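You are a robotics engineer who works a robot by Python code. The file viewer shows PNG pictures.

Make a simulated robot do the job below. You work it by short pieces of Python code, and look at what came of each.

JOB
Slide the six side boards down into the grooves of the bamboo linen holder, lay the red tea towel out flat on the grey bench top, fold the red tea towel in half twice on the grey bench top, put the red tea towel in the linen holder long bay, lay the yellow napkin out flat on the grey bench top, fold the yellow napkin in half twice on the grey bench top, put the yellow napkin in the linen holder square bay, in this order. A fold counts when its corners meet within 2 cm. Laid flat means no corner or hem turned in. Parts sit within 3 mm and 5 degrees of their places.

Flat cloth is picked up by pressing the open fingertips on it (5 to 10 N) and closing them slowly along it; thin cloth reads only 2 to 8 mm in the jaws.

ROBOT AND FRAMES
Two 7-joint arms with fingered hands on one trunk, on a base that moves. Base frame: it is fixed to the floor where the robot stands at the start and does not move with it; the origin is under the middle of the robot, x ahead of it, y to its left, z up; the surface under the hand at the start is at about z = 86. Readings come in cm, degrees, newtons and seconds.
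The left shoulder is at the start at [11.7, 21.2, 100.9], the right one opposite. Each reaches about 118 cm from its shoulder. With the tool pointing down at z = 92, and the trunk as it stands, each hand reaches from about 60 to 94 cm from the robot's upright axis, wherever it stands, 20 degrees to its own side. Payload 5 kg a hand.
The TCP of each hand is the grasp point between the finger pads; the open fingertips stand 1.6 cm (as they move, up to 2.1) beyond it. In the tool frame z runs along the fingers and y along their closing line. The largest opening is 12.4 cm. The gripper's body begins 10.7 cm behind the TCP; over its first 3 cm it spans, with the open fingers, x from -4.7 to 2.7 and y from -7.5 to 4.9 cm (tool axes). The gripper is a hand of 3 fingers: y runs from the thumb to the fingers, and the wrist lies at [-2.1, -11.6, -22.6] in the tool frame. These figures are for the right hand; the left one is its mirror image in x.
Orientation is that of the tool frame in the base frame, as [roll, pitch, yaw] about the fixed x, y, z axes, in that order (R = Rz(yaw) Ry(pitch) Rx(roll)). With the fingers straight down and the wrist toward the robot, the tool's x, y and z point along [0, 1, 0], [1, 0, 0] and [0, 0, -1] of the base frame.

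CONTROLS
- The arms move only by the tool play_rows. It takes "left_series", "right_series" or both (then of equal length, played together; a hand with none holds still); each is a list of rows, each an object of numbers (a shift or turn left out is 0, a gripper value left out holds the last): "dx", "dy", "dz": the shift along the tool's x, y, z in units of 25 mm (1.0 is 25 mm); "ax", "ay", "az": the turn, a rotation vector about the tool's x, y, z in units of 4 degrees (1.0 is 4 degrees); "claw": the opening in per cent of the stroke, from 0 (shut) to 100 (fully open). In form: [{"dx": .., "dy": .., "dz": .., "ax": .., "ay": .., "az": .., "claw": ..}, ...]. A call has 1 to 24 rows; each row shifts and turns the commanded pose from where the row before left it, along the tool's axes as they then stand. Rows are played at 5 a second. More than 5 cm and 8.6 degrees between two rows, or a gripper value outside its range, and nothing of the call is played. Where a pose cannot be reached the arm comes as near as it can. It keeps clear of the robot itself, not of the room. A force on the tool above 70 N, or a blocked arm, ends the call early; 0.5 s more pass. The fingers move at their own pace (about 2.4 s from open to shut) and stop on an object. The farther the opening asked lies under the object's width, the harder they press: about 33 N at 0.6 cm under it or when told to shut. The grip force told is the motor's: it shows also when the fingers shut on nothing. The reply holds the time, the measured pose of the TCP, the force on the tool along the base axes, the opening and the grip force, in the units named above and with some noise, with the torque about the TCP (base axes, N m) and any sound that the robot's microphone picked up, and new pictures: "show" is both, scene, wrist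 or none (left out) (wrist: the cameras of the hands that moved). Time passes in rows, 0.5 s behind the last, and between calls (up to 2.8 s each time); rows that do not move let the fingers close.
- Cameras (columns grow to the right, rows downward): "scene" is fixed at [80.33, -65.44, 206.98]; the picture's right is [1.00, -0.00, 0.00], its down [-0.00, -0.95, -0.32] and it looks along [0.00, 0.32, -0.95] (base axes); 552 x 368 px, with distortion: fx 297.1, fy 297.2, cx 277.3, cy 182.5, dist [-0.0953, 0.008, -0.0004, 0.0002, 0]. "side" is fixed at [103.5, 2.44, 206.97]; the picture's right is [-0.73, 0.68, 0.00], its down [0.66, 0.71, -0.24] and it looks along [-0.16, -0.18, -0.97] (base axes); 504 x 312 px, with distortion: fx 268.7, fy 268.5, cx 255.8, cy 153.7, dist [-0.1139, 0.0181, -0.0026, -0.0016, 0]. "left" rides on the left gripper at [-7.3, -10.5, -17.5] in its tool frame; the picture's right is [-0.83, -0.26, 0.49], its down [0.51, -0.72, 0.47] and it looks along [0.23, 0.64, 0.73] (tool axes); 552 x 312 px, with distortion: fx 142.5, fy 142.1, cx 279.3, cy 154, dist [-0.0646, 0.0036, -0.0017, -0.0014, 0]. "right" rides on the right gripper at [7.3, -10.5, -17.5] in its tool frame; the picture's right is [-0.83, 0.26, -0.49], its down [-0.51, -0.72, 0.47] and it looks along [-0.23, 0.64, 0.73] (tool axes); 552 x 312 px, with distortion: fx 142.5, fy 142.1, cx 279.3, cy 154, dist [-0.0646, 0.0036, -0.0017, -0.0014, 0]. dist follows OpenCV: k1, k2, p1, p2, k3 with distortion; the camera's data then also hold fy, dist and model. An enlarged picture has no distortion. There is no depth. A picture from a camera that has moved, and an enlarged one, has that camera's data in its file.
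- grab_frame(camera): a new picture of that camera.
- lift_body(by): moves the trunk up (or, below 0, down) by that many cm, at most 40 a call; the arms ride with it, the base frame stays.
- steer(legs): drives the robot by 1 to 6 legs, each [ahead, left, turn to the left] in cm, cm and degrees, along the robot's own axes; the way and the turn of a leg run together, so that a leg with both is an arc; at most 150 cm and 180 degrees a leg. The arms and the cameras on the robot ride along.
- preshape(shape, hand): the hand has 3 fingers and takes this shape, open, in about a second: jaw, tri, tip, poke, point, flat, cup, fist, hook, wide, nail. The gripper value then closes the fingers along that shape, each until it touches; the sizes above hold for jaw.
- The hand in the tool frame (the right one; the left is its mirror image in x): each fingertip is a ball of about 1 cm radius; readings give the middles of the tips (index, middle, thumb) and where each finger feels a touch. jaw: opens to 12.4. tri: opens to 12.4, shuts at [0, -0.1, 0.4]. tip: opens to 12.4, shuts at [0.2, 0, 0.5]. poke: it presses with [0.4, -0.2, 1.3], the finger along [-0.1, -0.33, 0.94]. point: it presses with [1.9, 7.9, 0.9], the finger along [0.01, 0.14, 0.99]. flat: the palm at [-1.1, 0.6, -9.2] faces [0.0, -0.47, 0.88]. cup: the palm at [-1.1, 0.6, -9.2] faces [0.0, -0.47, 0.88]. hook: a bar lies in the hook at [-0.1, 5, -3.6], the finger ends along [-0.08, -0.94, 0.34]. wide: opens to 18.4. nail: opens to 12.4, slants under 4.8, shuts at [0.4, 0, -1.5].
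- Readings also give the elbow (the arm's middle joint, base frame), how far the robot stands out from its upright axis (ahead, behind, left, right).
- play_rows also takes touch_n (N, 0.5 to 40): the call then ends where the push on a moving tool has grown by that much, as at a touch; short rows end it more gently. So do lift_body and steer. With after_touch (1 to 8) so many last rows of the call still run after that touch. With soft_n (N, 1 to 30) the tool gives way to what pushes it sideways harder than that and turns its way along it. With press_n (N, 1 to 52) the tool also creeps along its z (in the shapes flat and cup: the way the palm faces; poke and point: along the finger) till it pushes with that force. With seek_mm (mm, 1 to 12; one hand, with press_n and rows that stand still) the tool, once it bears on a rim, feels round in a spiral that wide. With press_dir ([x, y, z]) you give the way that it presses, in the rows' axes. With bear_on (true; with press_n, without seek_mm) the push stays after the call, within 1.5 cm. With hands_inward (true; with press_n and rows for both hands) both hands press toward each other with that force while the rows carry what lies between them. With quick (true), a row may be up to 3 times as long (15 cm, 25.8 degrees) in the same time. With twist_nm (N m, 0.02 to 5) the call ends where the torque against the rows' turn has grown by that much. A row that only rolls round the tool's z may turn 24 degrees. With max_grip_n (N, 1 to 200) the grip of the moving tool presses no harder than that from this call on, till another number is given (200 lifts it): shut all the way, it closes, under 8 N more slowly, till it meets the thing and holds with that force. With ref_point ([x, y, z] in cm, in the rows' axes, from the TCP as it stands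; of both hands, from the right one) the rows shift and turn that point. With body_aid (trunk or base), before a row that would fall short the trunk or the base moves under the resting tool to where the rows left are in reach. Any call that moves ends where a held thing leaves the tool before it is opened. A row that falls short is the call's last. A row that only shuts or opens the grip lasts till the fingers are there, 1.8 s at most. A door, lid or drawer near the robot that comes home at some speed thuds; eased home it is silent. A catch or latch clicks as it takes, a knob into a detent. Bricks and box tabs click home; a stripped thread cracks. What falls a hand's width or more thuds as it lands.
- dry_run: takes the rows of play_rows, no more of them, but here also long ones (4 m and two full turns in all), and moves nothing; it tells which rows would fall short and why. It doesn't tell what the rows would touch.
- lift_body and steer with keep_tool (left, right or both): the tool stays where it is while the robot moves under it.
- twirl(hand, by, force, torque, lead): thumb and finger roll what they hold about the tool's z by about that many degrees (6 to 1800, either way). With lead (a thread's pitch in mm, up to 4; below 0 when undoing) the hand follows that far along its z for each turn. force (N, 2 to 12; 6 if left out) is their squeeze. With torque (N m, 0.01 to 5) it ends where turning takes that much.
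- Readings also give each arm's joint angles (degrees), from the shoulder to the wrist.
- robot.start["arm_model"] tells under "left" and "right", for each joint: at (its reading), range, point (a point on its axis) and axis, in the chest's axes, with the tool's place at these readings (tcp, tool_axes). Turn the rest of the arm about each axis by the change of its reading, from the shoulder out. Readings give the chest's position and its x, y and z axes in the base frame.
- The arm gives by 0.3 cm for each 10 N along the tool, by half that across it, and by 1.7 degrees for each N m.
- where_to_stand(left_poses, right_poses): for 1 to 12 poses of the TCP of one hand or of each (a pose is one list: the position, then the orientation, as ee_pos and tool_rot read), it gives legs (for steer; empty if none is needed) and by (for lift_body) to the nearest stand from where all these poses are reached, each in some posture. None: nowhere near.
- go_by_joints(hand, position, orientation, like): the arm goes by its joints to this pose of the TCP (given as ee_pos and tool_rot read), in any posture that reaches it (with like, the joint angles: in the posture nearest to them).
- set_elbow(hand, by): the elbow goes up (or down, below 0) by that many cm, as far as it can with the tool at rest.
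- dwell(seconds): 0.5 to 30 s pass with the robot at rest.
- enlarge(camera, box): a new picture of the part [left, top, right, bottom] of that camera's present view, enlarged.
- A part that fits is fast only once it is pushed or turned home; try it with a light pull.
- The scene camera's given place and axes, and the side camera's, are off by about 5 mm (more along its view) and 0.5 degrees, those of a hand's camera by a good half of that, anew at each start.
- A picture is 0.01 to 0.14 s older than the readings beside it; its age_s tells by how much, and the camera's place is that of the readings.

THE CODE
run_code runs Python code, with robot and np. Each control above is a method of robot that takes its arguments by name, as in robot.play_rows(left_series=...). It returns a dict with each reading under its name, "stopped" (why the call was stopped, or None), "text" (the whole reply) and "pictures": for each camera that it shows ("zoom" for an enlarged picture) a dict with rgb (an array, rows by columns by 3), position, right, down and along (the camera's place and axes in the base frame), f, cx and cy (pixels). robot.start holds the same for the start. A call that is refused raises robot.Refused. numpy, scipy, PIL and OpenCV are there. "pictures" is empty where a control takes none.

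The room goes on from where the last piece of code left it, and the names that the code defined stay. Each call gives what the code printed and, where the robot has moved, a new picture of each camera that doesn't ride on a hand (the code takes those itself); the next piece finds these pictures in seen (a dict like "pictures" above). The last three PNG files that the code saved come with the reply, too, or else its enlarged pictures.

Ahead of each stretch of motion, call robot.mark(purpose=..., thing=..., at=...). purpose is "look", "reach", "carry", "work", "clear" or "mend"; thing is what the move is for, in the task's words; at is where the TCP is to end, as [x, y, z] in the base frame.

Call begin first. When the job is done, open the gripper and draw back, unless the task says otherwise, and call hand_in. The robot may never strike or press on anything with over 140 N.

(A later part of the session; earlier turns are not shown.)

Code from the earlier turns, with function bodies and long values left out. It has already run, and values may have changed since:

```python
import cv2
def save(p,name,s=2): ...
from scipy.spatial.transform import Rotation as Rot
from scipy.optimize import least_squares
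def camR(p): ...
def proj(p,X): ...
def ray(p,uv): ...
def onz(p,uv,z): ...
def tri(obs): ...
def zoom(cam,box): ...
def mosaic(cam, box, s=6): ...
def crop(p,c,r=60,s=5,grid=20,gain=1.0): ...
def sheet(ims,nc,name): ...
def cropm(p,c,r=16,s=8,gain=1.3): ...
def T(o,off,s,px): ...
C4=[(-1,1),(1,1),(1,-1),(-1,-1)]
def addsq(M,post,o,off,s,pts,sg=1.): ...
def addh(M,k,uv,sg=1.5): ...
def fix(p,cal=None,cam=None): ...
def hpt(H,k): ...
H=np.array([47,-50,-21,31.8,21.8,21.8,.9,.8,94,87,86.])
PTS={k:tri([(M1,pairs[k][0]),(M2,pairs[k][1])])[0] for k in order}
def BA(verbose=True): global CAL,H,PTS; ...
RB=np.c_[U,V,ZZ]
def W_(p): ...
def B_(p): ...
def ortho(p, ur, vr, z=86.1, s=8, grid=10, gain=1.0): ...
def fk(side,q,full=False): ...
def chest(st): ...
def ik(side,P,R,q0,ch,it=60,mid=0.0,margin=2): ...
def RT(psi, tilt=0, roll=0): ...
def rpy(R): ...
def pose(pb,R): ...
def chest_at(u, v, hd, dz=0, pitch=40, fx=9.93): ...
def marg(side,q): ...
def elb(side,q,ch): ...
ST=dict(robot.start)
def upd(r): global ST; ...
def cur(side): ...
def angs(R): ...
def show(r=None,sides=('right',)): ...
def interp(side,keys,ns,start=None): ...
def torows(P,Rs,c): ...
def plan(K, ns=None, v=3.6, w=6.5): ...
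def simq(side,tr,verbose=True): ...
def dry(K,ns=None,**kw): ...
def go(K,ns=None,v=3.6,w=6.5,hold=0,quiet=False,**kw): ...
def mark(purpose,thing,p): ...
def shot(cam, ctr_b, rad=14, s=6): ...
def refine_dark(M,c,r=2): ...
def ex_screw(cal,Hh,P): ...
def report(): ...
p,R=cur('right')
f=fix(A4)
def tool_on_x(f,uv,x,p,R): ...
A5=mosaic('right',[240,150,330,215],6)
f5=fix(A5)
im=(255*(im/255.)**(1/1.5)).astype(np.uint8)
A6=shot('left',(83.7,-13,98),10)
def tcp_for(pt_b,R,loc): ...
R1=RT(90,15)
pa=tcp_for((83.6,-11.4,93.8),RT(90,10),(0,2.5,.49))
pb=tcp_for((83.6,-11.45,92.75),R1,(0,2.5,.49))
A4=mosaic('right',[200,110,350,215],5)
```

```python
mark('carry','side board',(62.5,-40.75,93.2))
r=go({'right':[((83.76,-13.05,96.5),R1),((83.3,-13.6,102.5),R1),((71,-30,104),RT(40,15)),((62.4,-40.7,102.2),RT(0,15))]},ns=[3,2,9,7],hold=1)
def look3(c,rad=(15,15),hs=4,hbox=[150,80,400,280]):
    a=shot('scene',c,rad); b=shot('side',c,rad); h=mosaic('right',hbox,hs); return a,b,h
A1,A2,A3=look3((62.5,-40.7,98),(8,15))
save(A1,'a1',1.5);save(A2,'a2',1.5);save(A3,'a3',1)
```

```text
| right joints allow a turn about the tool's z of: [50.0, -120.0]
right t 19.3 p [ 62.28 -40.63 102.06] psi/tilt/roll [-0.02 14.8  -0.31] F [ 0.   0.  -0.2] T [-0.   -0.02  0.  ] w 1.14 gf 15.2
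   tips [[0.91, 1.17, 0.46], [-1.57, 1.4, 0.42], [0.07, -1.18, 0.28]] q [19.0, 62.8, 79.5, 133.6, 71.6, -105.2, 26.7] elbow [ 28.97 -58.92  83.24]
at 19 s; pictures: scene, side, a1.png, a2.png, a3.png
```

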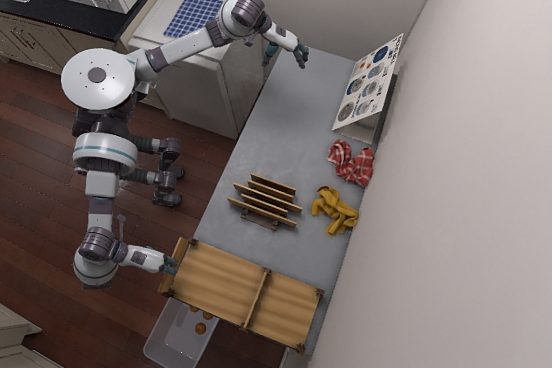

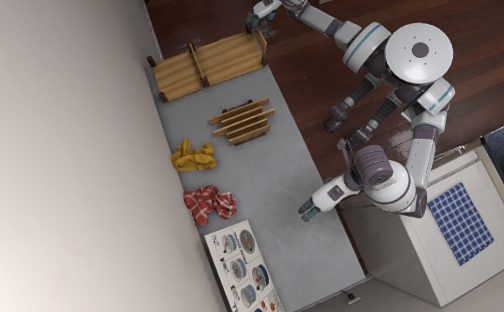

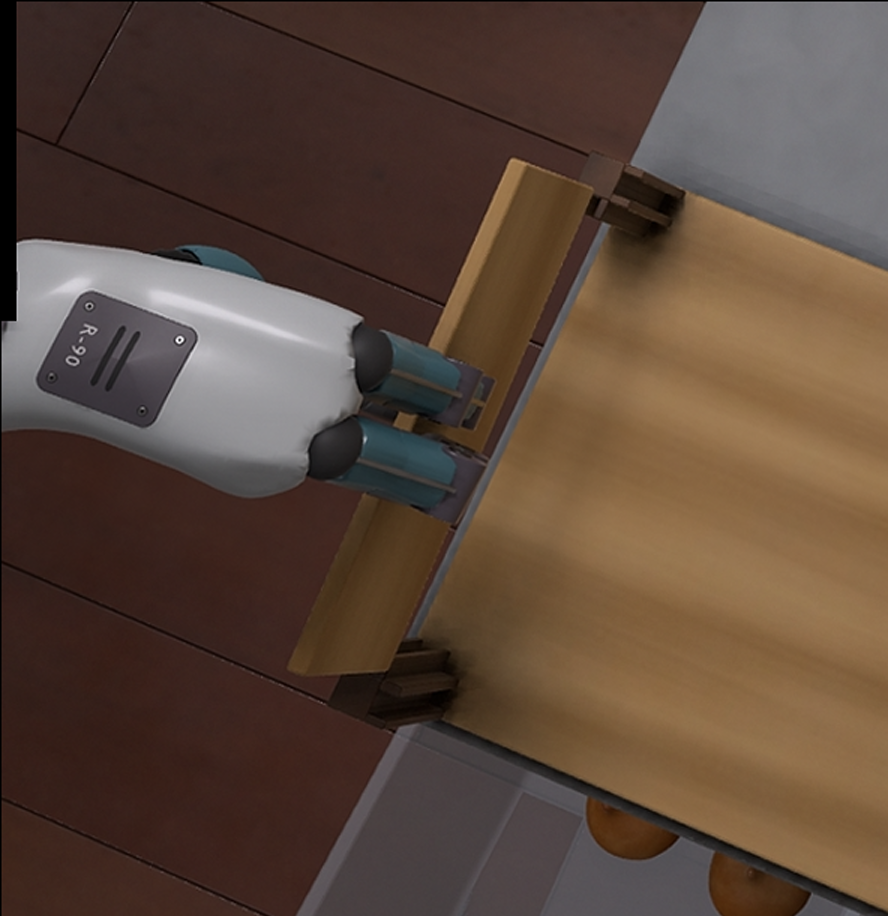

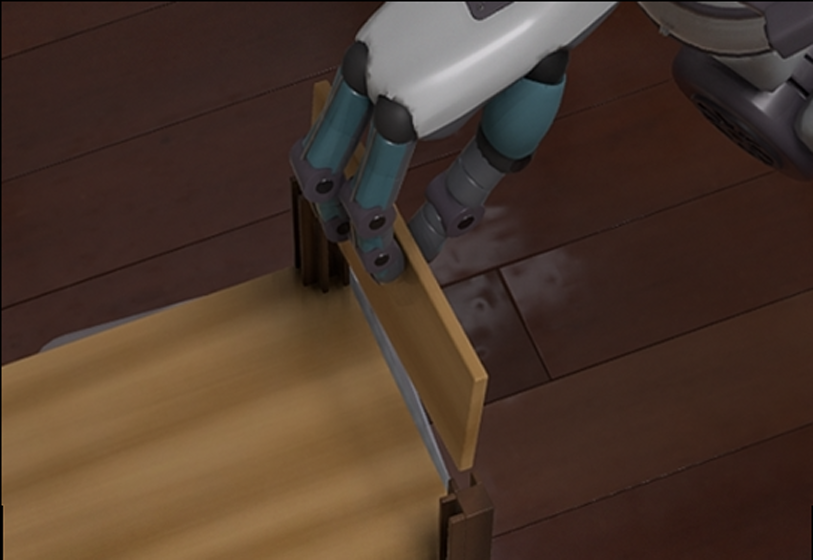

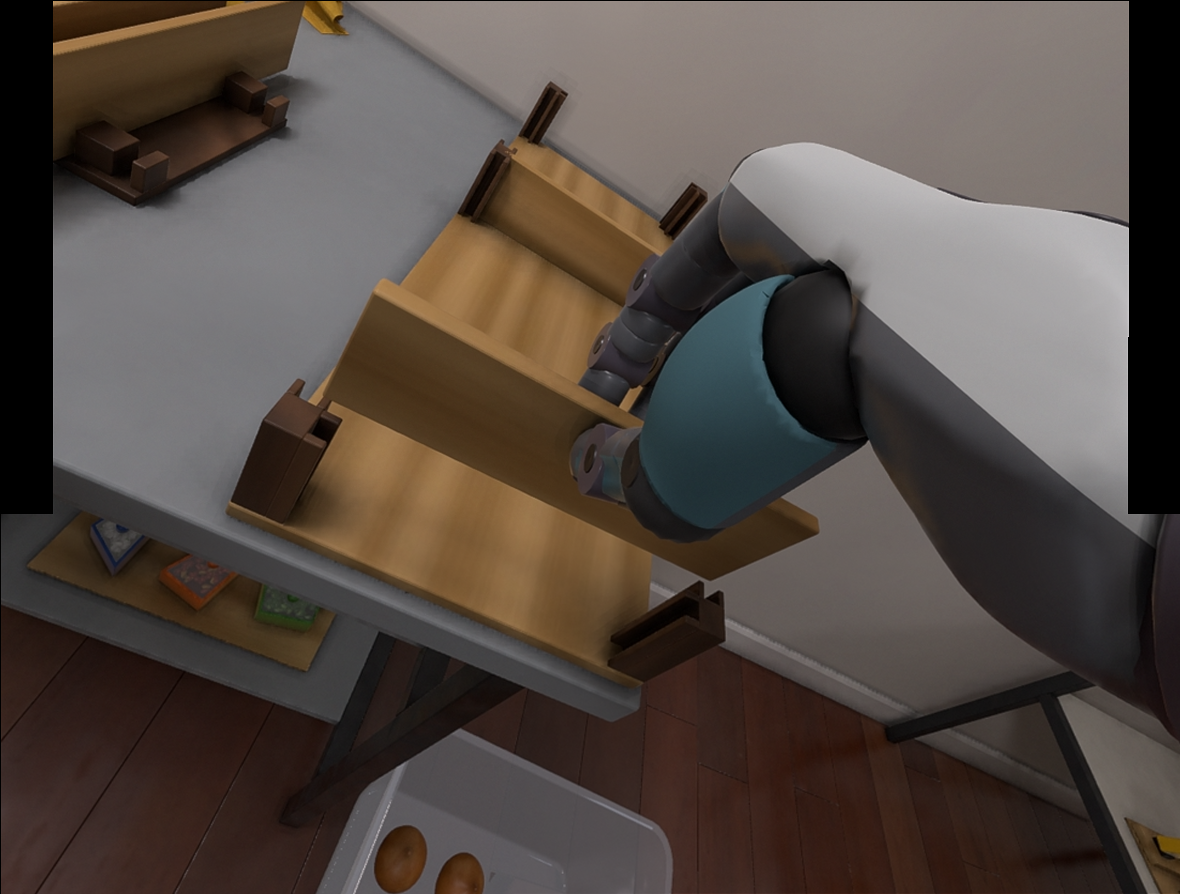

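```python
BH=7.0;BT=.8
def bR(x): return Rot.from_euler('ZXY',x[3:6],degrees=True).as_matrix()   # yaw, lean about length, pitch
def bcorner(x,L,s): return x[:3]+bR(x)@np.array([s[0]*L/2,s[1]*BT/2,s[2]*BH/2])
def fitboard(obs,L,x0,prior=None):
    fx={id(M):fix(M) for M,_,_ in obs}
    def res(x):
        r=np.concatenate([(proj(fx[id(M)],W_(bcorner(x,L,s)))[0]-np.array(uv))*np.linalg.norm(W_(x[:3])-M['position'])/M['f']/.05 for M,s,uv in obs])
        return r
    s=least_squares(res,np.array(x0,float),loss='soft_l1'); print('board',s.x,'rms cm %.3f'%(res(s.x).std()*.05)); return s.x,res(s.x).reshape(-1,2)*.05
def wire(M,x,L,holder=True):
    f=fix(M); segs=[]
    if x is not None:
        S=[(a,b,c) for a in(-1,1) for b in(-1,1) for c in(-1,1)]
        for i,s in enumerate(S):
            for t in S[i+1:]:
                if sum(a!=b for a,b in zip(s,t))==1: segs.append((proj(f,[W_(bcorner(x,L,s)),W_(bcorner(x,L,t))]),(0,255,0)))
    if holder:
        for post in ['NL','ML','FL','NR','MR','FR']:
            c=[hpt(H,(post,a,0,b,0,'t')) for a,b in C4]
            for i in range(4): segs.append((proj(f,[c[i],c[(i+1)%4]]),(255,0,0)))
    return segs
def cropw(M,c,segs,r=30,s=5,gain=1.5):
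    im=crop(M,c,r,s,10,gain); x0,y0=int(c[0]-r),int(c[1]-r); ov=im.copy()
    for uv,col in segs:
        a,b=((uv-[x0,y0])*s*16).astype(int); cv2.line(ov,tuple(map(int,a)),tuple(map(int,b)),col,1,cv2.LINE_AA,4)
    return cv2.addWeighted(im,.4,ov,.6,0)
def checkboard(Ms,x,L,name='chk',r=38,s=5):
    ims=[]
    for M in Ms:
        sg=wire(M,x,L)
        for s1,s3 in [(1,1),(1,-1),(-1,-1),(-1,1)]:
            ims.append(cropw(M,proj(fix(M),W_(bcorner(x,L,(s1,0,s3))))[0],sg,r,s))
    sheet(ims,4,name)
k=1.5
obs=[(A1,(1,1,1),(513/k,158/k)),(A1,(1,-1,1),(527/k,163/k)),(A1,(1,-1,-1),(592/k,188/k)),(A1,(-1,1,1),(288/k,668/k)),(A1,(-1,-1,1),(302/k,674/k)),(A1,(-1,-1,-1),(388/k,671/k)),
(A2,(1,-1,1),(473/k,380/k)),(A2,(1,1,1),(487/k,376/k)),(A2,(1,-1,-1),(459/k,471/k)),(A2,(1,1,-1),(472/k,466/k)),(A2,(-1,-1,1),(315/k,83/k)),(A2,(-1,1,1),(329/k,79/k)),
(A3,(1,1,1),(374,290)),(A3,(1,-1,1),(384,278)),(A3,(1,1,-1),(325,398)),(A3,(-1,1,1),(817,532)),(A3,(-1,-1,1),(819,519)),(A3,(-1,1,-1),(711,580))]
xb,rr=fitboard(obs,19.7,[62.4,-40.7,99.5,90,0,0]); print(rr.T)
checkboard([A1,A2,A3],xb,19.7)
```

```text
board [ 62.81 -40.43  99.35  91.89  -5.05  -1.29] rms cm 0.103
[[-0.15  0.03  0.14 -0.19  0.02 -0.01 -0.02  0.02 -0.04  0.01 -0.08 -0.07 -0.05 -0.   -0.28  0.14 -0.05 -0.11]
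 [-0.08 -0.01 -0.02  0.08  0.15  0.01  0.   -0.04  0.11  0.14 -0.06 -0.07  0.01 -0.12  0.03  0.17 -0.03  0.23]]
at 19 s; pictures: chk.png
```

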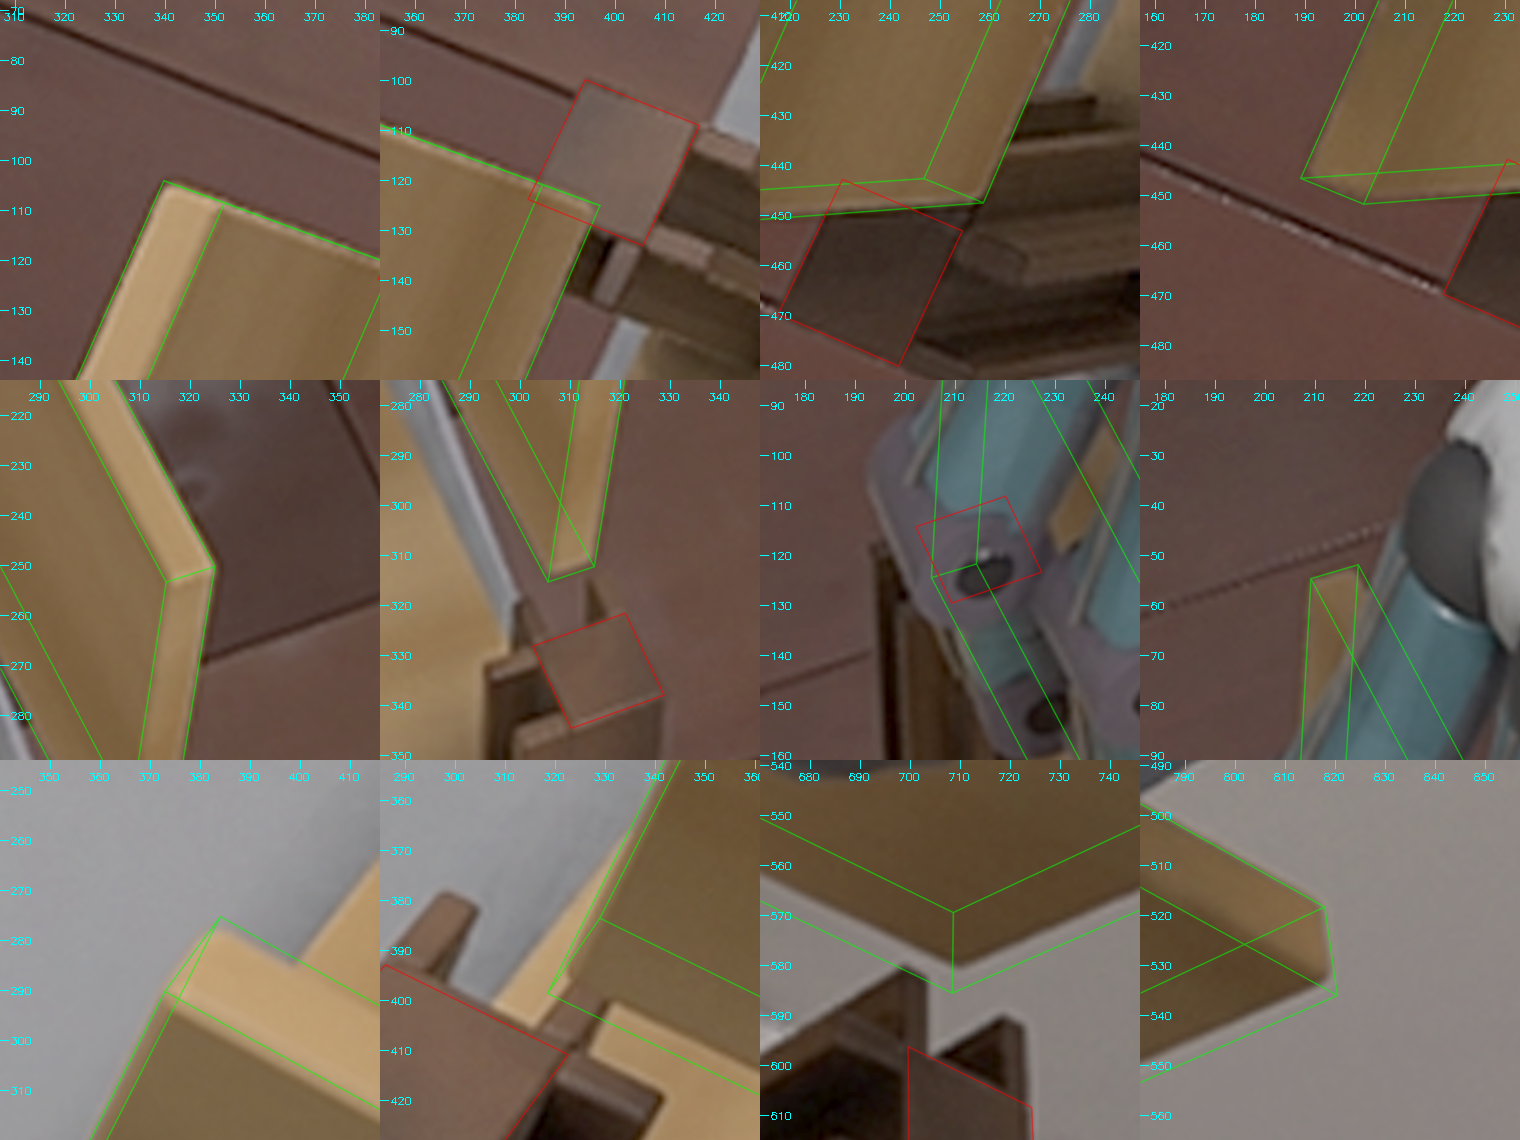

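```python
from scipy.ndimage import map_coordinates, gaussian_filter1d
def samp(img,uv): return np.stack([map_coordinates(img[...,c],[uv[...,1],uv[...,0]],order=1,mode='nearest') for c in range(3)],-1)
def iswood(c): 
    return (c[...,0]>50)&(c[...,1]>.6*c[...,0])&(c[...,1]<.88*c[...,0])&(c[...,2]<.66*c[...,0])&((c[...,1]-c[...,2])>.17*c[...,0])
def edgefit(Ms,x0,L,dims=False,rng=(8,5,3,2.5),verbose=True):
    x=np.r_[np.array(x0,float)[:6],L,BT,BH]; fs=[fix(M) for M in Ms]; imgs=[M['rgb'].astype(np.float32) for M in Ms]
    def X3(x,s): return (x[:3]+(s*x[6:9]/2)@bR(x).T)@RB.T
    for rg in rng:
        data=[]
        for f,img in zip(fs,imgs):
            cl=(B_(f['position'])-x[:3])@bR(x); SS=[];NN=[];UV=[];WW=[]
            for ax in range(3):
                o=[a for a in range(3) if a!=ax]
                for s1 in(-1,1):
                    for s2 in(-1,1):
                        v1=cl[o[0]]*s1>x[6+o[0]]/2; v2=cl[o[1]]*s2>x[6+o[1]]/2
                        if not(v1 or v2): continue
                        n=[int(x[6]/.5),3,14][ax]; s=np.zeros((n,3)); s[:,ax]=np.linspace(-1,1,n+2)[1:-1]*[1,.8,1][ax]; s[:,o[0]]=s1; s[:,o[1]]=s2
                        uv=proj(f,X3(x,s)); t=uv[-1]-uv[0]
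                        if np.linalg.norm(t)<2: continue
                        t/=np.linalg.norm(t); nn=np.array([-t[1],t[0]])
                        if nn@(uv.mean(0)-proj(f,W_(x[:3]))[0])<0: nn=-nn
                        sc=f['f']/np.linalg.norm(f['position']-X3(x,s),axis=1)/16.
                        ts=np.linspace(-1.6,1.6,65)[None,:]*rg*np.sqrt(sc)[:,None]
                        prof=np.mean([samp(img,uv[:,None,:]+ts[...,None]*nn+k*t) for k in(-2,-1,0,1,2)],0)
                        g=np.linalg.norm(np.gradient(gaussian_filter1d(np.log(prof+15),1.5,axis=1),axis=1),axis=2)/(ts[:,1:2]-ts[:,:1])
                        sco=g*np.exp(-.5*np.linspace(-1.6,1.6,65)**2/1.2); 
                        pk=np.zeros_like(g,bool); pk[:,1:-1]=(g[:,1:-1]>=g[:,2:])&(g[:,1:-1]>=g[:,:-2]); j=(sco*pk).argmax(1); ii=np.arange(n)
                        e=uv+ts[ii,j][:,None]*nn
                        ok=pk[ii,j]&(g[ii,j]>.05)&iswood(samp(img,e-2.5*nn))&(e[:,0]>3)&(e[:,1]>3)&(e[:,0]<img.shape[1]-4)&(e[:,1]<img.shape[0]-4)&(samp(img,e+4*nn).sum(1)>10)
                        if v1 and v2: ok&=iswood(samp(img,e+2.5*nn))
                        SS+=list(s[ok]);NN+=[nn]*ok.sum();UV+=list(e[ok]);WW+=list((.5 if v1 and v2 else 1)*[1,2,1.3][ax]/sc[ok]/16/.05)
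            if SS: data.append((f,np.array(SS),np.array(NN),np.array(UV),np.array(WW)))
        xp=x.copy()
        def res(y):
            r=[((proj(f,X3(y,S))-UV)*N).sum(1)*Wt for f,S,N,UV,Wt in data]
            return np.concatenate(r+[(y[6:]-[L,BT,BH])/(.3 if dims else .001),(y[:6]-xp[:6])/[1,1,1,5,5,5]])
        s=least_squares(res,x,loss='cauchy',f_scale=1.); x=s.x
    if verbose: print('edgefit',x,'n',[len(d[1]) for d in data],'med res cm %.3f'%(np.median(abs(res(x)))*.05))
    return x
xe=edgefit([A1,A2,A3],xb,19.7,dims=True)
BT,BH=round(xe[7],2),round(xe[8],2); LS=round(xe[6],2)
for Ms in ([A1,A2],[A3],[A1,A3],[A2,A3]): edgefit(Ms,xe,LS)
checkboard([A1,A2,A3],xe,LS)
sg=wire(A3,None,0)
sheet([cropw(A3,proj(fix(A3),hpt(H,(k,0,0,0,0,'t')))[0],sg,50,5) for k in ['NL','NR','ML','FL','FR']],3,'chk2')
```

```text
edgefit [ 62.85 -40.4   99.44  92.17  -5.78  -1.08  19.66   0.75   6.82] n [117, 111, 114] med res cm 0.017
edgefit [ 62.84 -40.41  99.44  92.15  -5.71  -0.96  19.66   0.75   6.82] n [119, 111] med res cm 0.013
edgefit [ 62.91 -40.41  99.38  92.02  -5.62  -0.97  19.66   0.75   6.82] n [114] med res cm 0.013
edgefit [ 62.85 -40.4   99.44  92.1   -5.85  -1.11  19.66   0.75   6.82] n [117, 114] med res cm 0.015
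edgefit [ 62.85 -40.4   99.44  92.25  -5.76  -1.18  19.66   0.75   6.82] n [112, 114] med res cm 0.016
at 19 s; pictures: chk.png, chk2.png
```

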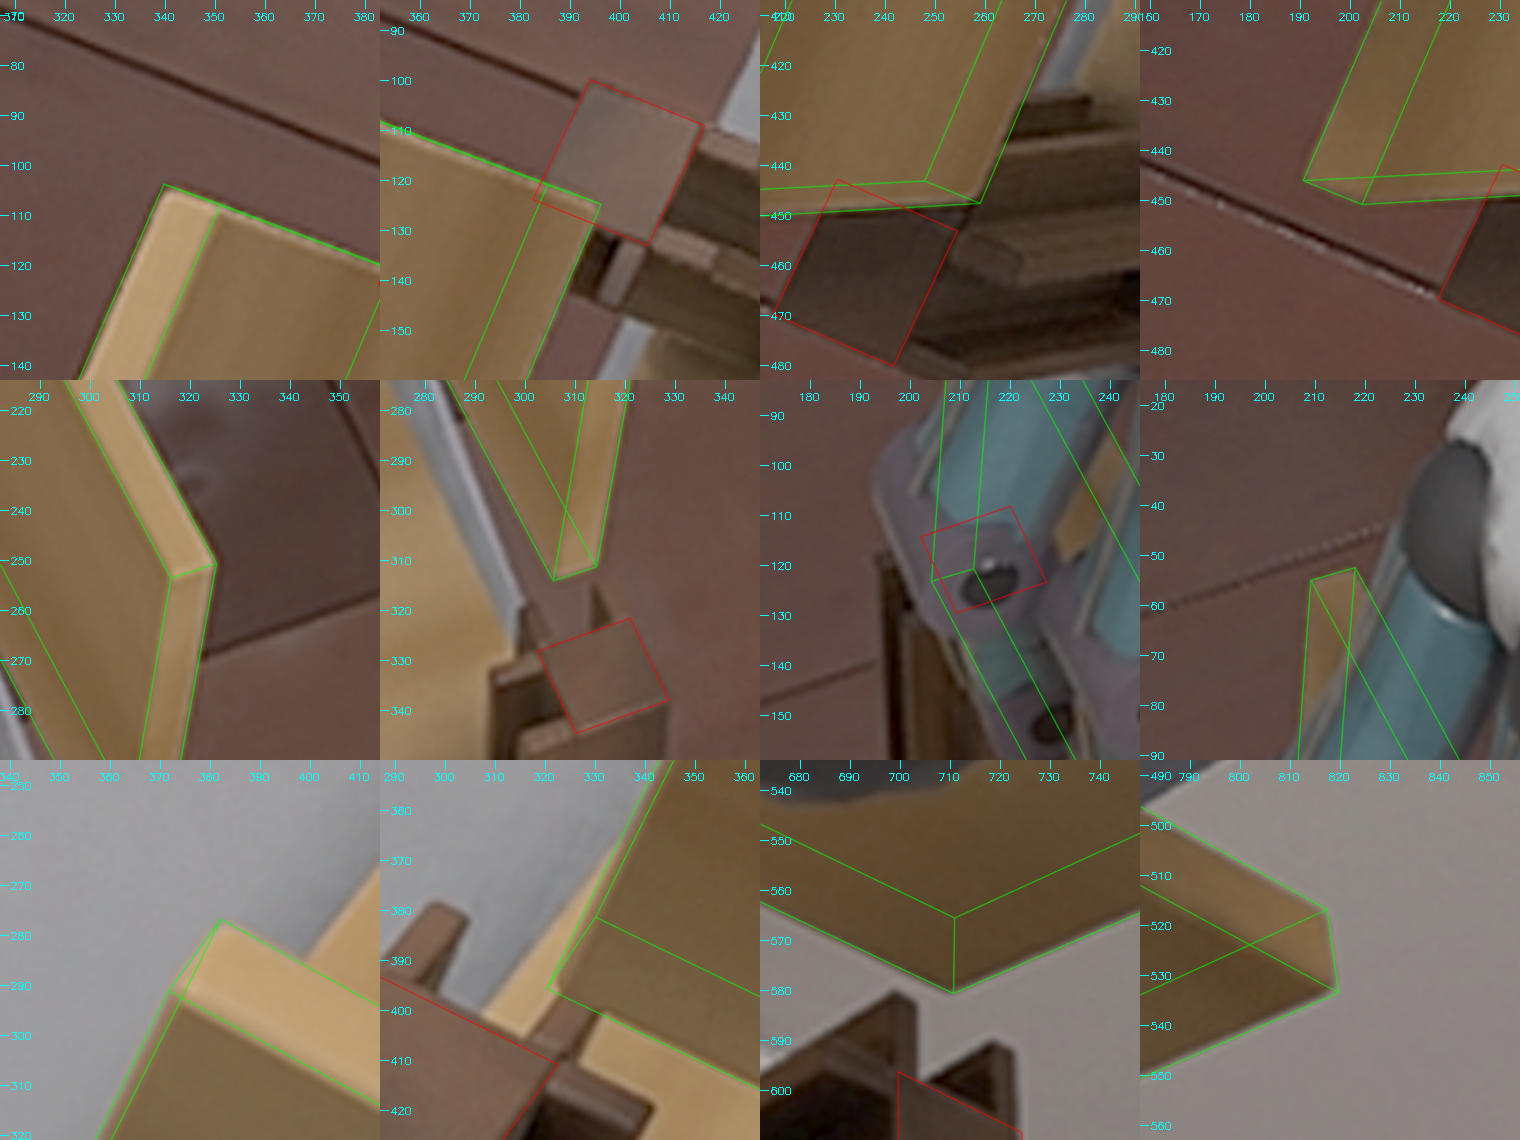

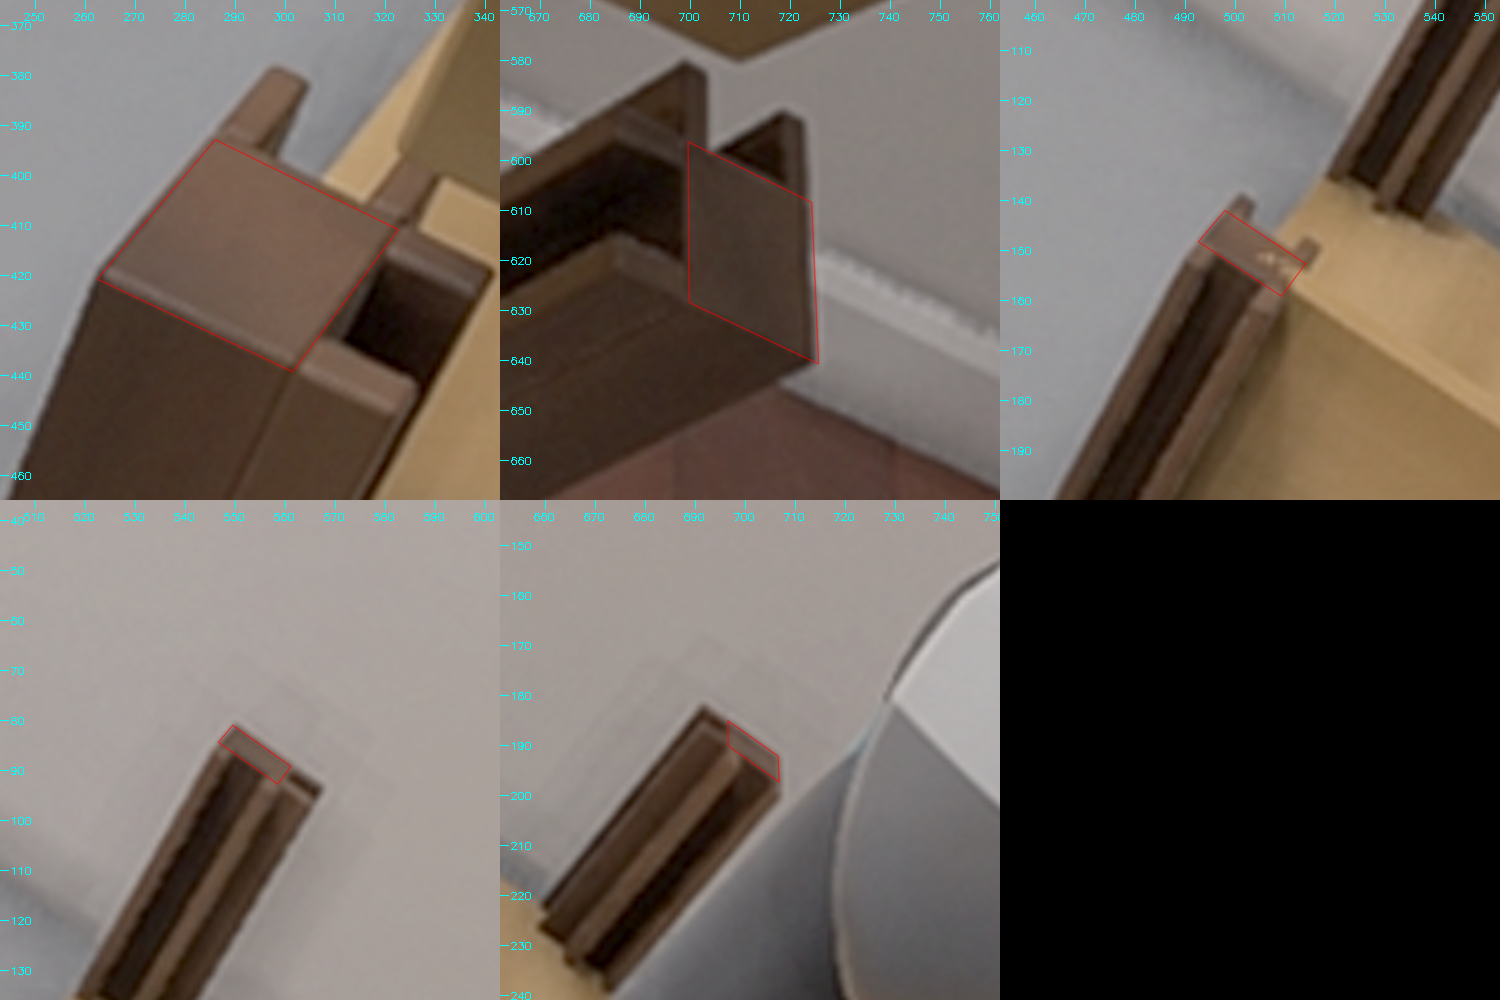

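```python
def PB(k): return B_(hpt(H,(k,0,0,0,0,'t')))
def slot(a,b):
    A,Bb=PB(a),PB(b); d=Bb-A; return (A+Bb)/2,np.degrees(np.arctan2(d[1],d[0]))
def inhand(x):
    p,R=cur('right'); Rb=RB.T@R
    return Rb.T@(x[:3]-p),Rb.T@bR(x)
def tcp_board(ih,c,yaw,lean=0):
    Rb=bR(np.r_[0,0,0,yaw,lean,0])@ih[1].T
    return np.array(c,float)-Rb@ih[0],RB@Rb
def predict(ih):
    p,R=cur('right'); Rb=RB.T@R
    return np.r_[p+Rb@ih[0],Rot.from_matrix(Rb@ih[1]).as_euler('ZXY',degrees=True)]
def looks(x,L):
    rad=(L/2*abs(np.cos(np.radians(x[3])))+5,L/2*abs(np.sin(np.radians(x[3])))+5)
    return look3(x[:3],rad,4,[150,80,400,280] if L<25 else [120,60,440,300])
def ends(x,L,c,yaw):
    e=np.array([np.cos(np.radians(yaw)),np.sin(np.radians(yaw)),0]); n=np.array([-e[1],e[0],0])
    for s in(1,-1):
        b=bcorner(x,L,(s,0,-1))-c; print('  bottom end %+d: along %.2f across %.2f above posts %.2f'%(s,b@e-s*L/2,b@n,b[2]))
ih=inhand(xe); print(ih[0],Rot.from_matrix(ih[1]).as_euler('ZXY',degrees=True))
SL,SY=slot('NR','NL'); print(SL,SY)
p,R=tcp_board(ih,SL+[0,0,.5+BH/2],SY); print(p,angs(R))
pe,Re=tcp_board(ih,[SL[0],SL[1],H[9]+BH/2],SY)
dry({'right':[(p,R),(pe,Re)]})
r=go({'right':[(p,R)]},ns=[3],hold=1)
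Ms=looks(predict(ih),LS); xe=edgefit(Ms,predict(ih),LS); ends(xe,LS,SL,SY)
```

```text
[ 0.24 -0.12  2.67] [177.74  -8.99 178.03]
[ 62.49 -40.75  94.2 ] 90.08623560696577
[ 62.18 -40.9  100.77] [-1.89  9.06 -1.63]
ns [2 3]
right sim: max err 0.00 min margin 8 elbow zmin 84 end q [ -8.  58.  87. 136.  71. -91.  30.] elbow [ 18.74 -60.98  85.8 ]
every row is in reach
right fingertips at the last pose, as now bent (base frame): [[44.8, -60.3, 93.3], [44.0, -62.7, 93.4], [42.3, -60.1, 93.1]]
  | right joints allow a turn about the tool's z of: [40.0, -110.0]
right t 20.4 p [ 62.27 -40.84 100.81] psi/tilt/roll [-1.61  9.1  -1.82] F [ 0.46 -0.36 -0.4 ] T [-0.07  0.04  0.01] w 1.14 gf 15.3
   tips [[0.91, 1.17, 0.46], [-1.57, 1.4, 0.42], [0.07, -1.18, 0.28]] q [10.3, 65.5, 83.2, 132.2, 73.2, -105.9, 29.4] elbow [ 27.26 -60.37  86.07]
edgefit [ 62.52 -40.72  98.18  90.29  -0.17   0.36  19.66   0.75   6.82] n [120, 94, 114] med res cm 0.016
  bottom end +1: along 0.01 across -0.00 above posts 0.51
  bottom end -1: along 0.01 across -0.07 above posts 0.63
at 20 s; pictures: scene, side, 146_zoom.png, 147_zoom.png, 148_zoom.png
```

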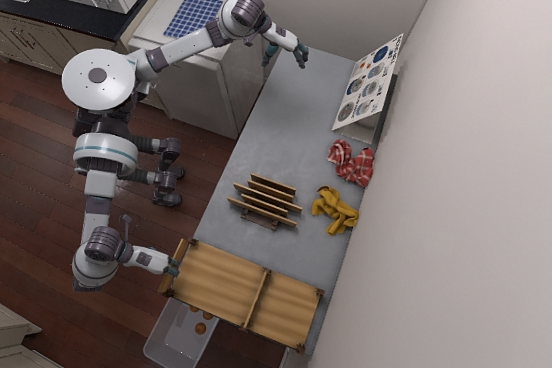

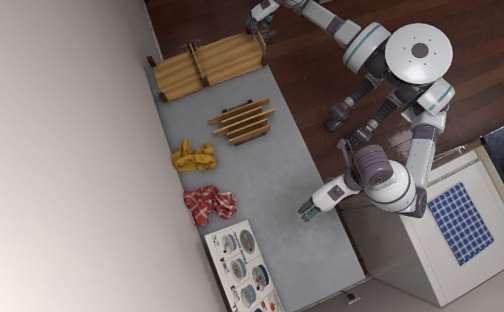

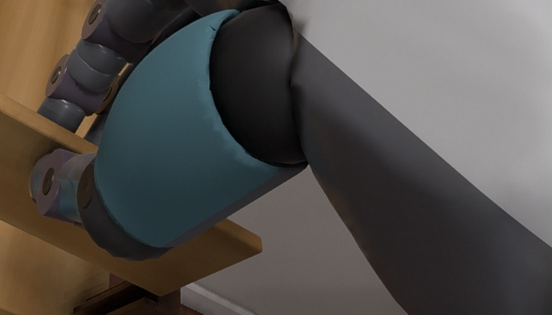

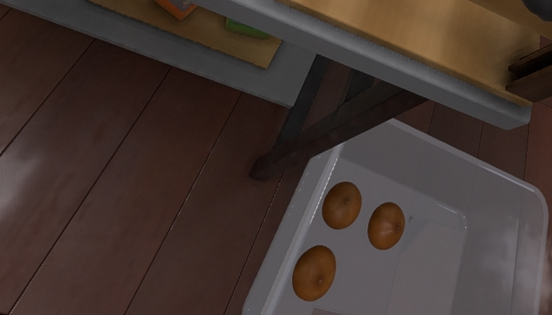

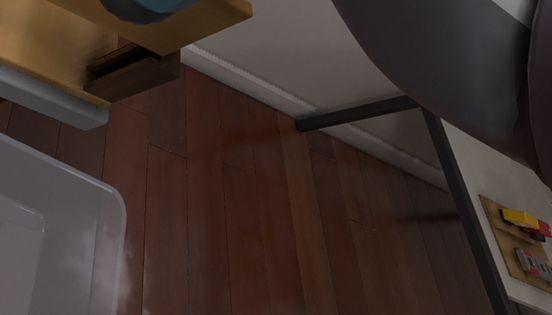

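```python
ih=inhand(xe)
def slide(ih,SL,SY,touch=4):
    k=[tcp_board(ih,[SL[0],SL[1],z+BH/2],SY) for z in (H[8]-.8,H[9]+.6,H[9]-.35)]
    mark('work','side board',k[-1][0])
    r=go({'right':k},ns=[4,10,3],touch_n=touch)
    x=predict(ih); print('pred',x,'bottom above floor %.2f'%(x[2]-BH/2-H[9])); return x
x=slide(ih,SL,SY)
Ms=looks(x,LS); xe=edgefit(Ms,x,LS); ends(xe,LS,SL,SY)
save(Ms[0],'a1',1.3); save(Ms[2],'a3',1)
```

```text
STOPPED: stopped in row 15 (right hand): the force on the tool changed by as much as was asked; the commanded pose now lies on the row's line, as far along as the tool got
  | right joints allow a turn about the tool's z of: [70.0, -130.0]
  | stopped in row 15 (right hand): the force on the tool changed by as much as was asked; the commanded pose now lies on the row's line, as far along as the tool got
right t 24.2 p [ 62.3  -40.97  94.39] psi/tilt/roll [-2.2   8.9  -1.32] F [ 1.82 -0.26 -1.1 ] T [0.01 0.   0.  ] w 0.86 gf 15.1
   tips [[0.79, 1.19, 0.4], [-1.48, 1.38, 0.38], [0.02, -1.09, 0.23]] q [8.8, 58.3, 78.8, 135.7, 68.5, -101.3, 27.8] elbow [ 23.8  -59.09  81.65]
pred [ 62.54 -40.83  91.76  89.78   0.01  -0.14] bottom above floor 0.99
edgefit [ 62.46 -40.81  91.64  90.12  -1.45   0.46  19.66   0.75   6.82] n [90, 72, 83] med res cm 0.009
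  bottom end +1: along -0.09 across -0.05 above posts -6.05
  bottom end -1: along -0.09 across -0.06 above posts -5.89
at 24 s; pictures: scene, side, a1.png, a3.png
```

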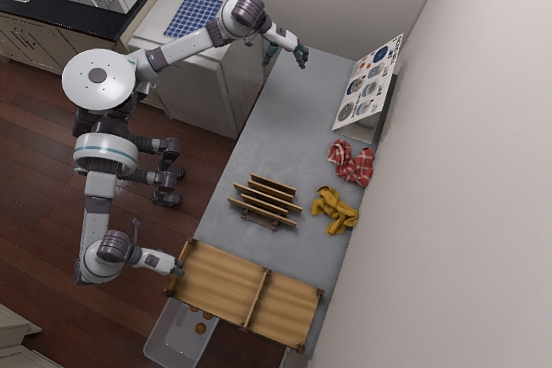

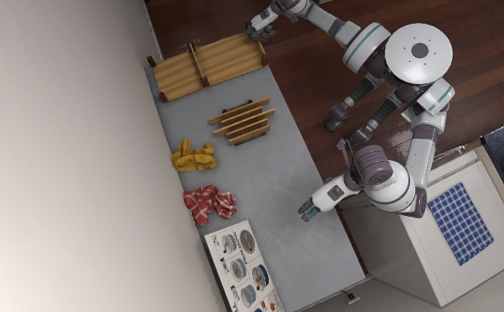

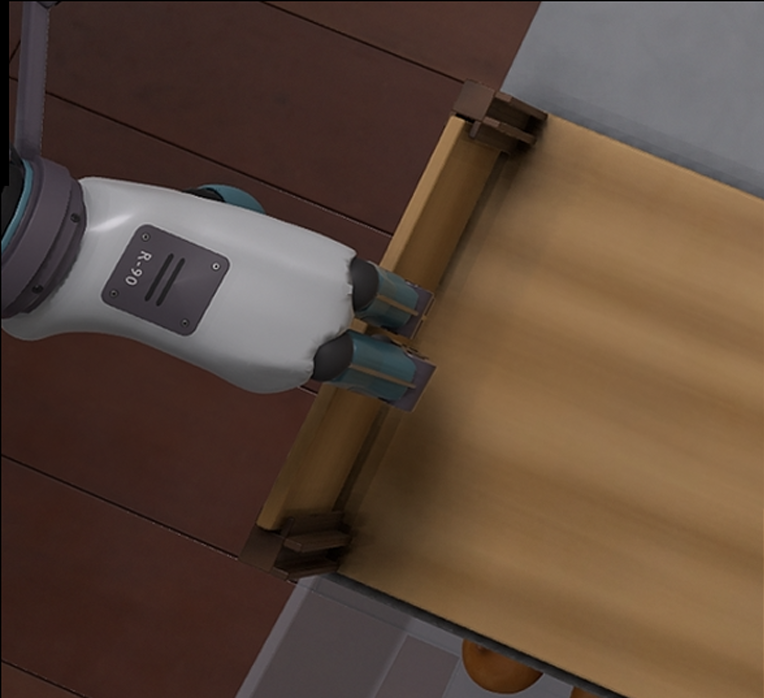

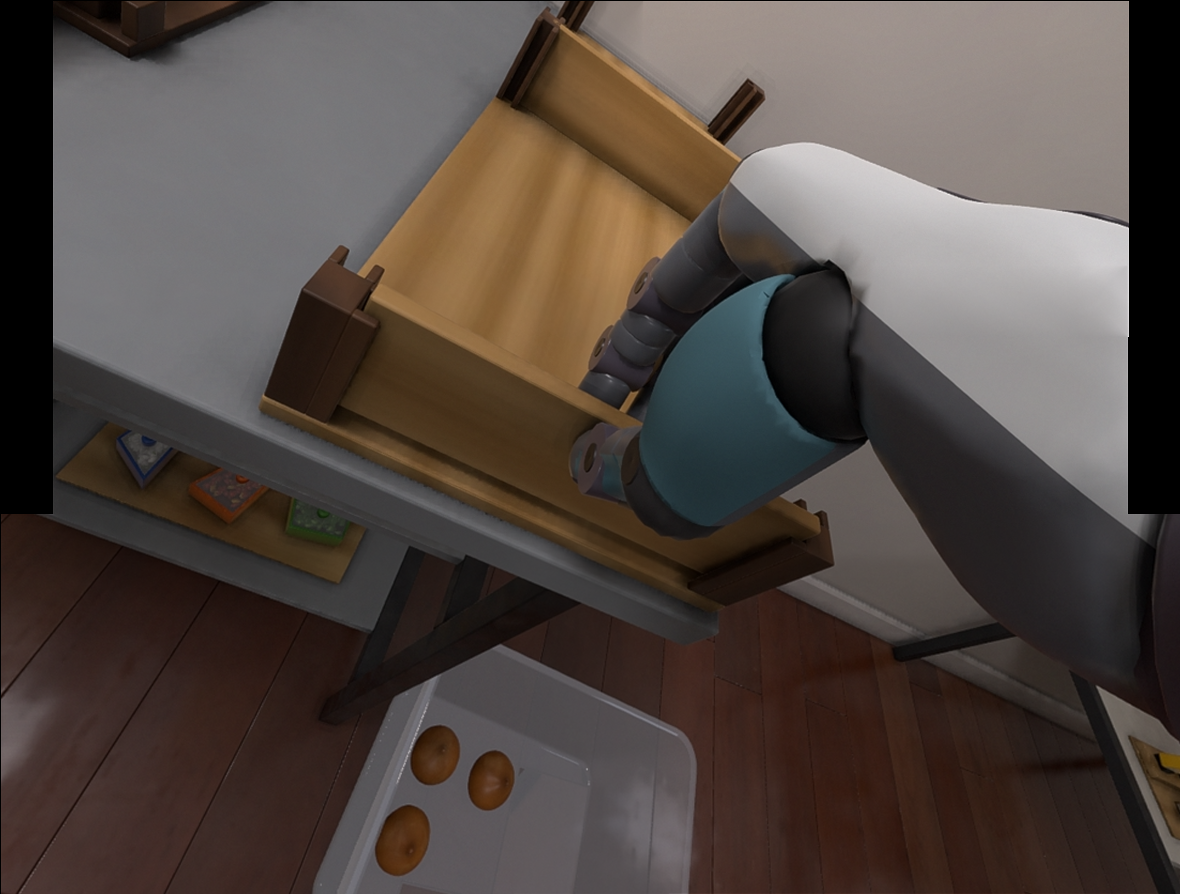

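```python
p,R=cur('right')
r=go({'right':[(p+[.1,.05,-1.3],R)]},ns=[5],touch_n=8,hold=1)
x=predict(ih); Ms=looks(x,LS); xe=edgefit(Ms,x,LS); ends(xe,LS,SL,SY)
save(Ms[0],'a1',1.3); save(Ms[2],'a3',1)
```

```text
STOPPED: stopped in row 6 (right hand): the force on the tool changed by as much as was asked; the commanded pose now lies on the row's line, as far along as the tool got
  | right joints allow a turn about the tool's z of: [70.0, -130.0]
  | stopped in row 6 (right hand): the force on the tool changed by as much as was asked; the commanded pose now lies on the row's line, as far along as the tool got
right t 26.0 p [ 62.29 -40.89  93.59] psi/tilt/roll [-2.1   8.9  -1.32] F [ 0.81 -0.97  1.9 ] T [ 0.05 -0.   -0.01] w 0.83 gf 14.8
   tips [[0.79, 1.19, 0.4], [-1.48, 1.38, 0.38], [0.18, -1.09, 0.25]] q [8.6, 57.3, 78.0, 136.2, 67.7, -100.5, 27.5] elbow [ 23.47 -58.88  80.88]
edgefit [ 62.48 -40.72  90.75  90.14  -1.41   0.1   19.66   0.75   6.82] n [71, 70, 81] med res cm 0.018
  bottom end +1: along 0.02 across -0.07 above posts -6.87
  bottom end -1: along 0.02 across -0.09 above posts -6.84
at 26 s; pictures: scene, side, a1.png, a3.png
```

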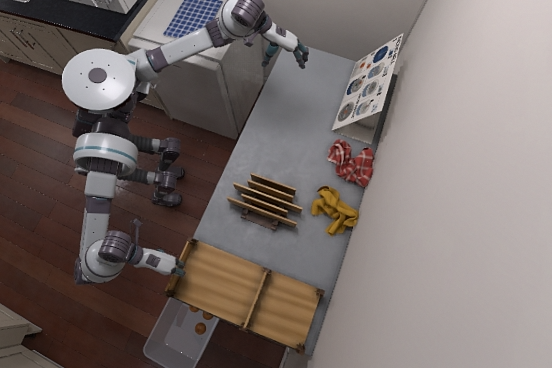

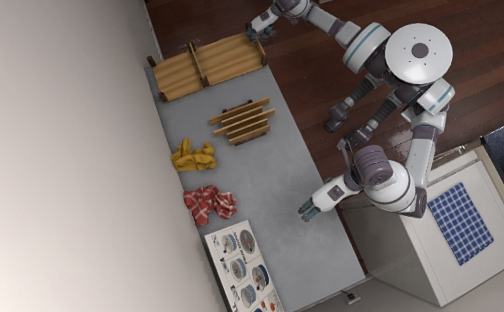

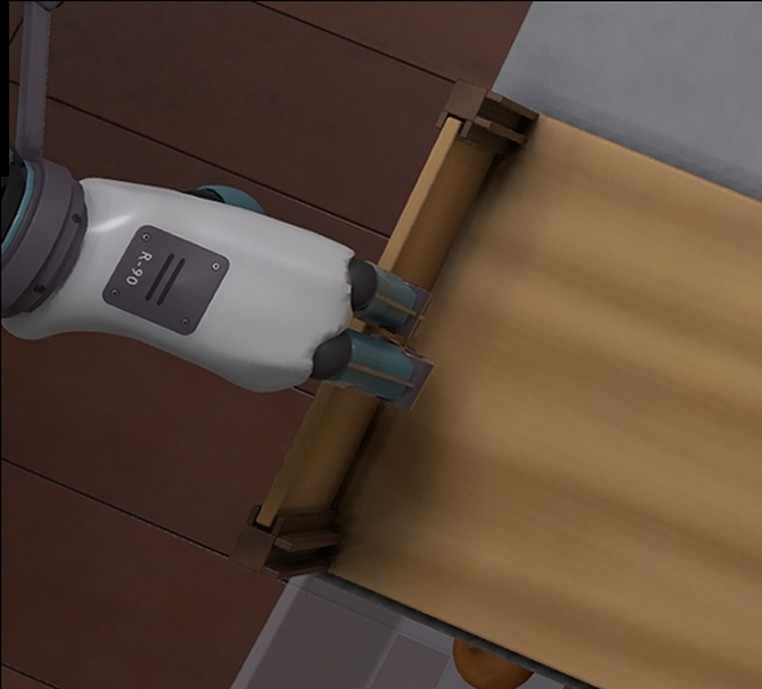

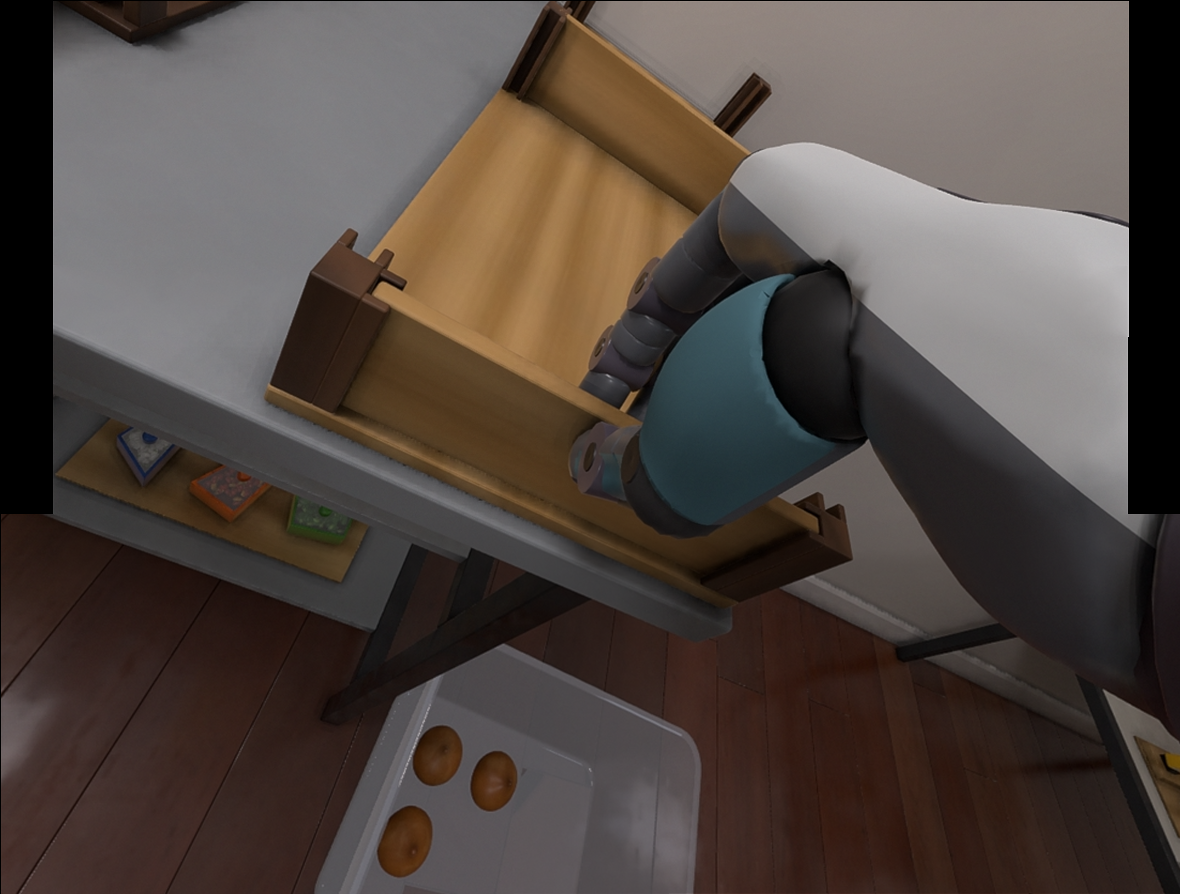

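```python
tests=[((83.7,-10,93),90,15),((83.7,3,93),90,15),((83.7,3,103),90,15),((78.2,-29.8,103),90,12),((78.2,-51.5,103),90,12),((78.2,-51.5,93),90,9),((104.9,-29.8,103),90,12),((104.9,-51.5,103),90,12),((115.7,-40.7,103),0,20),((115.7,-40.7,93),0,20)]
q0=np.array([-3,108,44,91,150,-62,-68.])
for (u,v,hd) in [(0,0,21.2),(15,-10,21.2),(20,-10,21.2),(20,-15,21.2),(25,-10,21.2),(20,-5,10),(25,-5,10),(20,0,0),(25,5,0)]:
    ch=chest_at(u,v,hd,0); out=[]
    for p,psi,tl in tests:
        q,e=ik('right',W_(p),RT(psi,tl),q0,ch,mid=.1,it=40)
        E=elb('right',q,ch)
        out.append('%3d/%3d,%3d'%(marg('right',q).min(),E[0],E[2]) if e<.3 else '  X%7.1f '%e)
    print((u,v,hd),' '.join(out))
```

```text
(0, 0, 21.2)  17/ 48,110  18/ 54,112  17/ 53,115  24/ 40,106   4/ 40,106   9/ 38,101   X    3.9    X   12.5   22/ 52,119  23/ 53,117
(15, -10, 21.2)  26/ 60,111  25/ 68,117  24/ 66,119  29/ 52, 97   3/ 48, 91   7/ 44, 87  16/ 65,113  12/ 64,112  36/ 57,116  41/ 58,112
(20, -10, 21.2)  18/ 63,109  20/ 71,118  25/ 70,120  22/ 56, 94   2/ 50, 90   5/ 46, 85  18/ 67,112  15/ 64,110  43/ 60,110  39/ 60,105
(20, -15, 21.2)  18/ 66,113  19/ 73,120  19/ 72,122  20/ 57, 98   6/ 52, 88   9/ 47, 84  18/ 68,113  20/ 64,110  38/ 62,115  37/ 62,110
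(25, -10, 21.2)  11/ 66,107  13/ 74,119  18/ 73,121  16/ 60, 91   3/ 51, 89   5/ 46, 84  21/ 68,110  14/ 65,106  35/ 64,104  31/ 63, 99
(20, -5, 10)  22/ 59,113  18/ 67,118  17/ 66,121  22/ 47,105   9/ 44, 97  12/ 41, 92  13/ 65,114  13/ 64,113  14/ 55,130  22/ 58,123
(25, -5, 10)  16/ 62,113  17/ 70,120  19/ 69,122  21/ 50,100   5/ 47, 93   8/ 43, 88  14/ 66,114  14/ 63,112  27/ 57,123  33/ 59,117
(20, 0, 0)  17/ 56,114  11/ 64,117  10/ 62,120  14/ 42,112  16/ 38,108  22/ 36,104  12/ 64,114   3/ 67,112   5/ 54,131   X    3.0 
(25, 5, 0)  17/ 54,113  19/ 63,117  16/ 62,120  16/ 42,107   8/ 40,103  13/ 38, 99  11/ 63,115   4/ 67,113   8/ 54,132   X    0.9
at 26 s; pictures: none, as the robot has not moved
```

```python
LL=29.6
BL={2:LL,3:LS,4:LL,5:LS,6:LS}
def rackfit(ids):
    Ms=[shot('scene',(83.8,-3,92),(18,11)),shot('side',(83.8,-3,92),(18,11))]; out={}
    for i in ids:
        c=B_((PTS[f'b{i}n']+PTS[f'b{i}f'])/2); best=None
        x=edgefit(Ms,np.r_[c-[0,0,BH/2],0,0,0],BL[i],rng=(6,4,3,2.5),verbose=False)
        top=bcorner(x,BL[i],(0,0,1)); print(i,x[:6],'top',top); out[i]=(x,top)
    return out,Ms
RK,Ms=rackfit([2,3,4,5,6])
im=Ms[0]['rgb'].copy()
for i in RK:
    for uv,col in wire(Ms[0],RK[i][0],BL[i],False): cv2.line(im,tuple(map(int,uv[0].round())),tuple(map(int,uv[1].round())),col,1)
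save(im,'a1',2)
```

```text
2 [83.76 -9.4  90.42  0.18 -0.07  0.02] top [83.77 -9.39 93.83]
3 [83.81 -6.35 90.49  0.13 -1.43 -0.09] top [83.8  -6.26 93.9 ]
4 [83.81 -3.08 90.41  0.18  0.16 -0.13] top [83.8  -3.09 93.82]
5 [83.81  0.09 90.45  0.18 -0.05 -0.25] top [83.8   0.09 93.86]
6 [83.81  3.26 90.4   0.13  0.06  0.05] top [83.81  3.26 93.81]
at 26 s; pictures: a1.png
```

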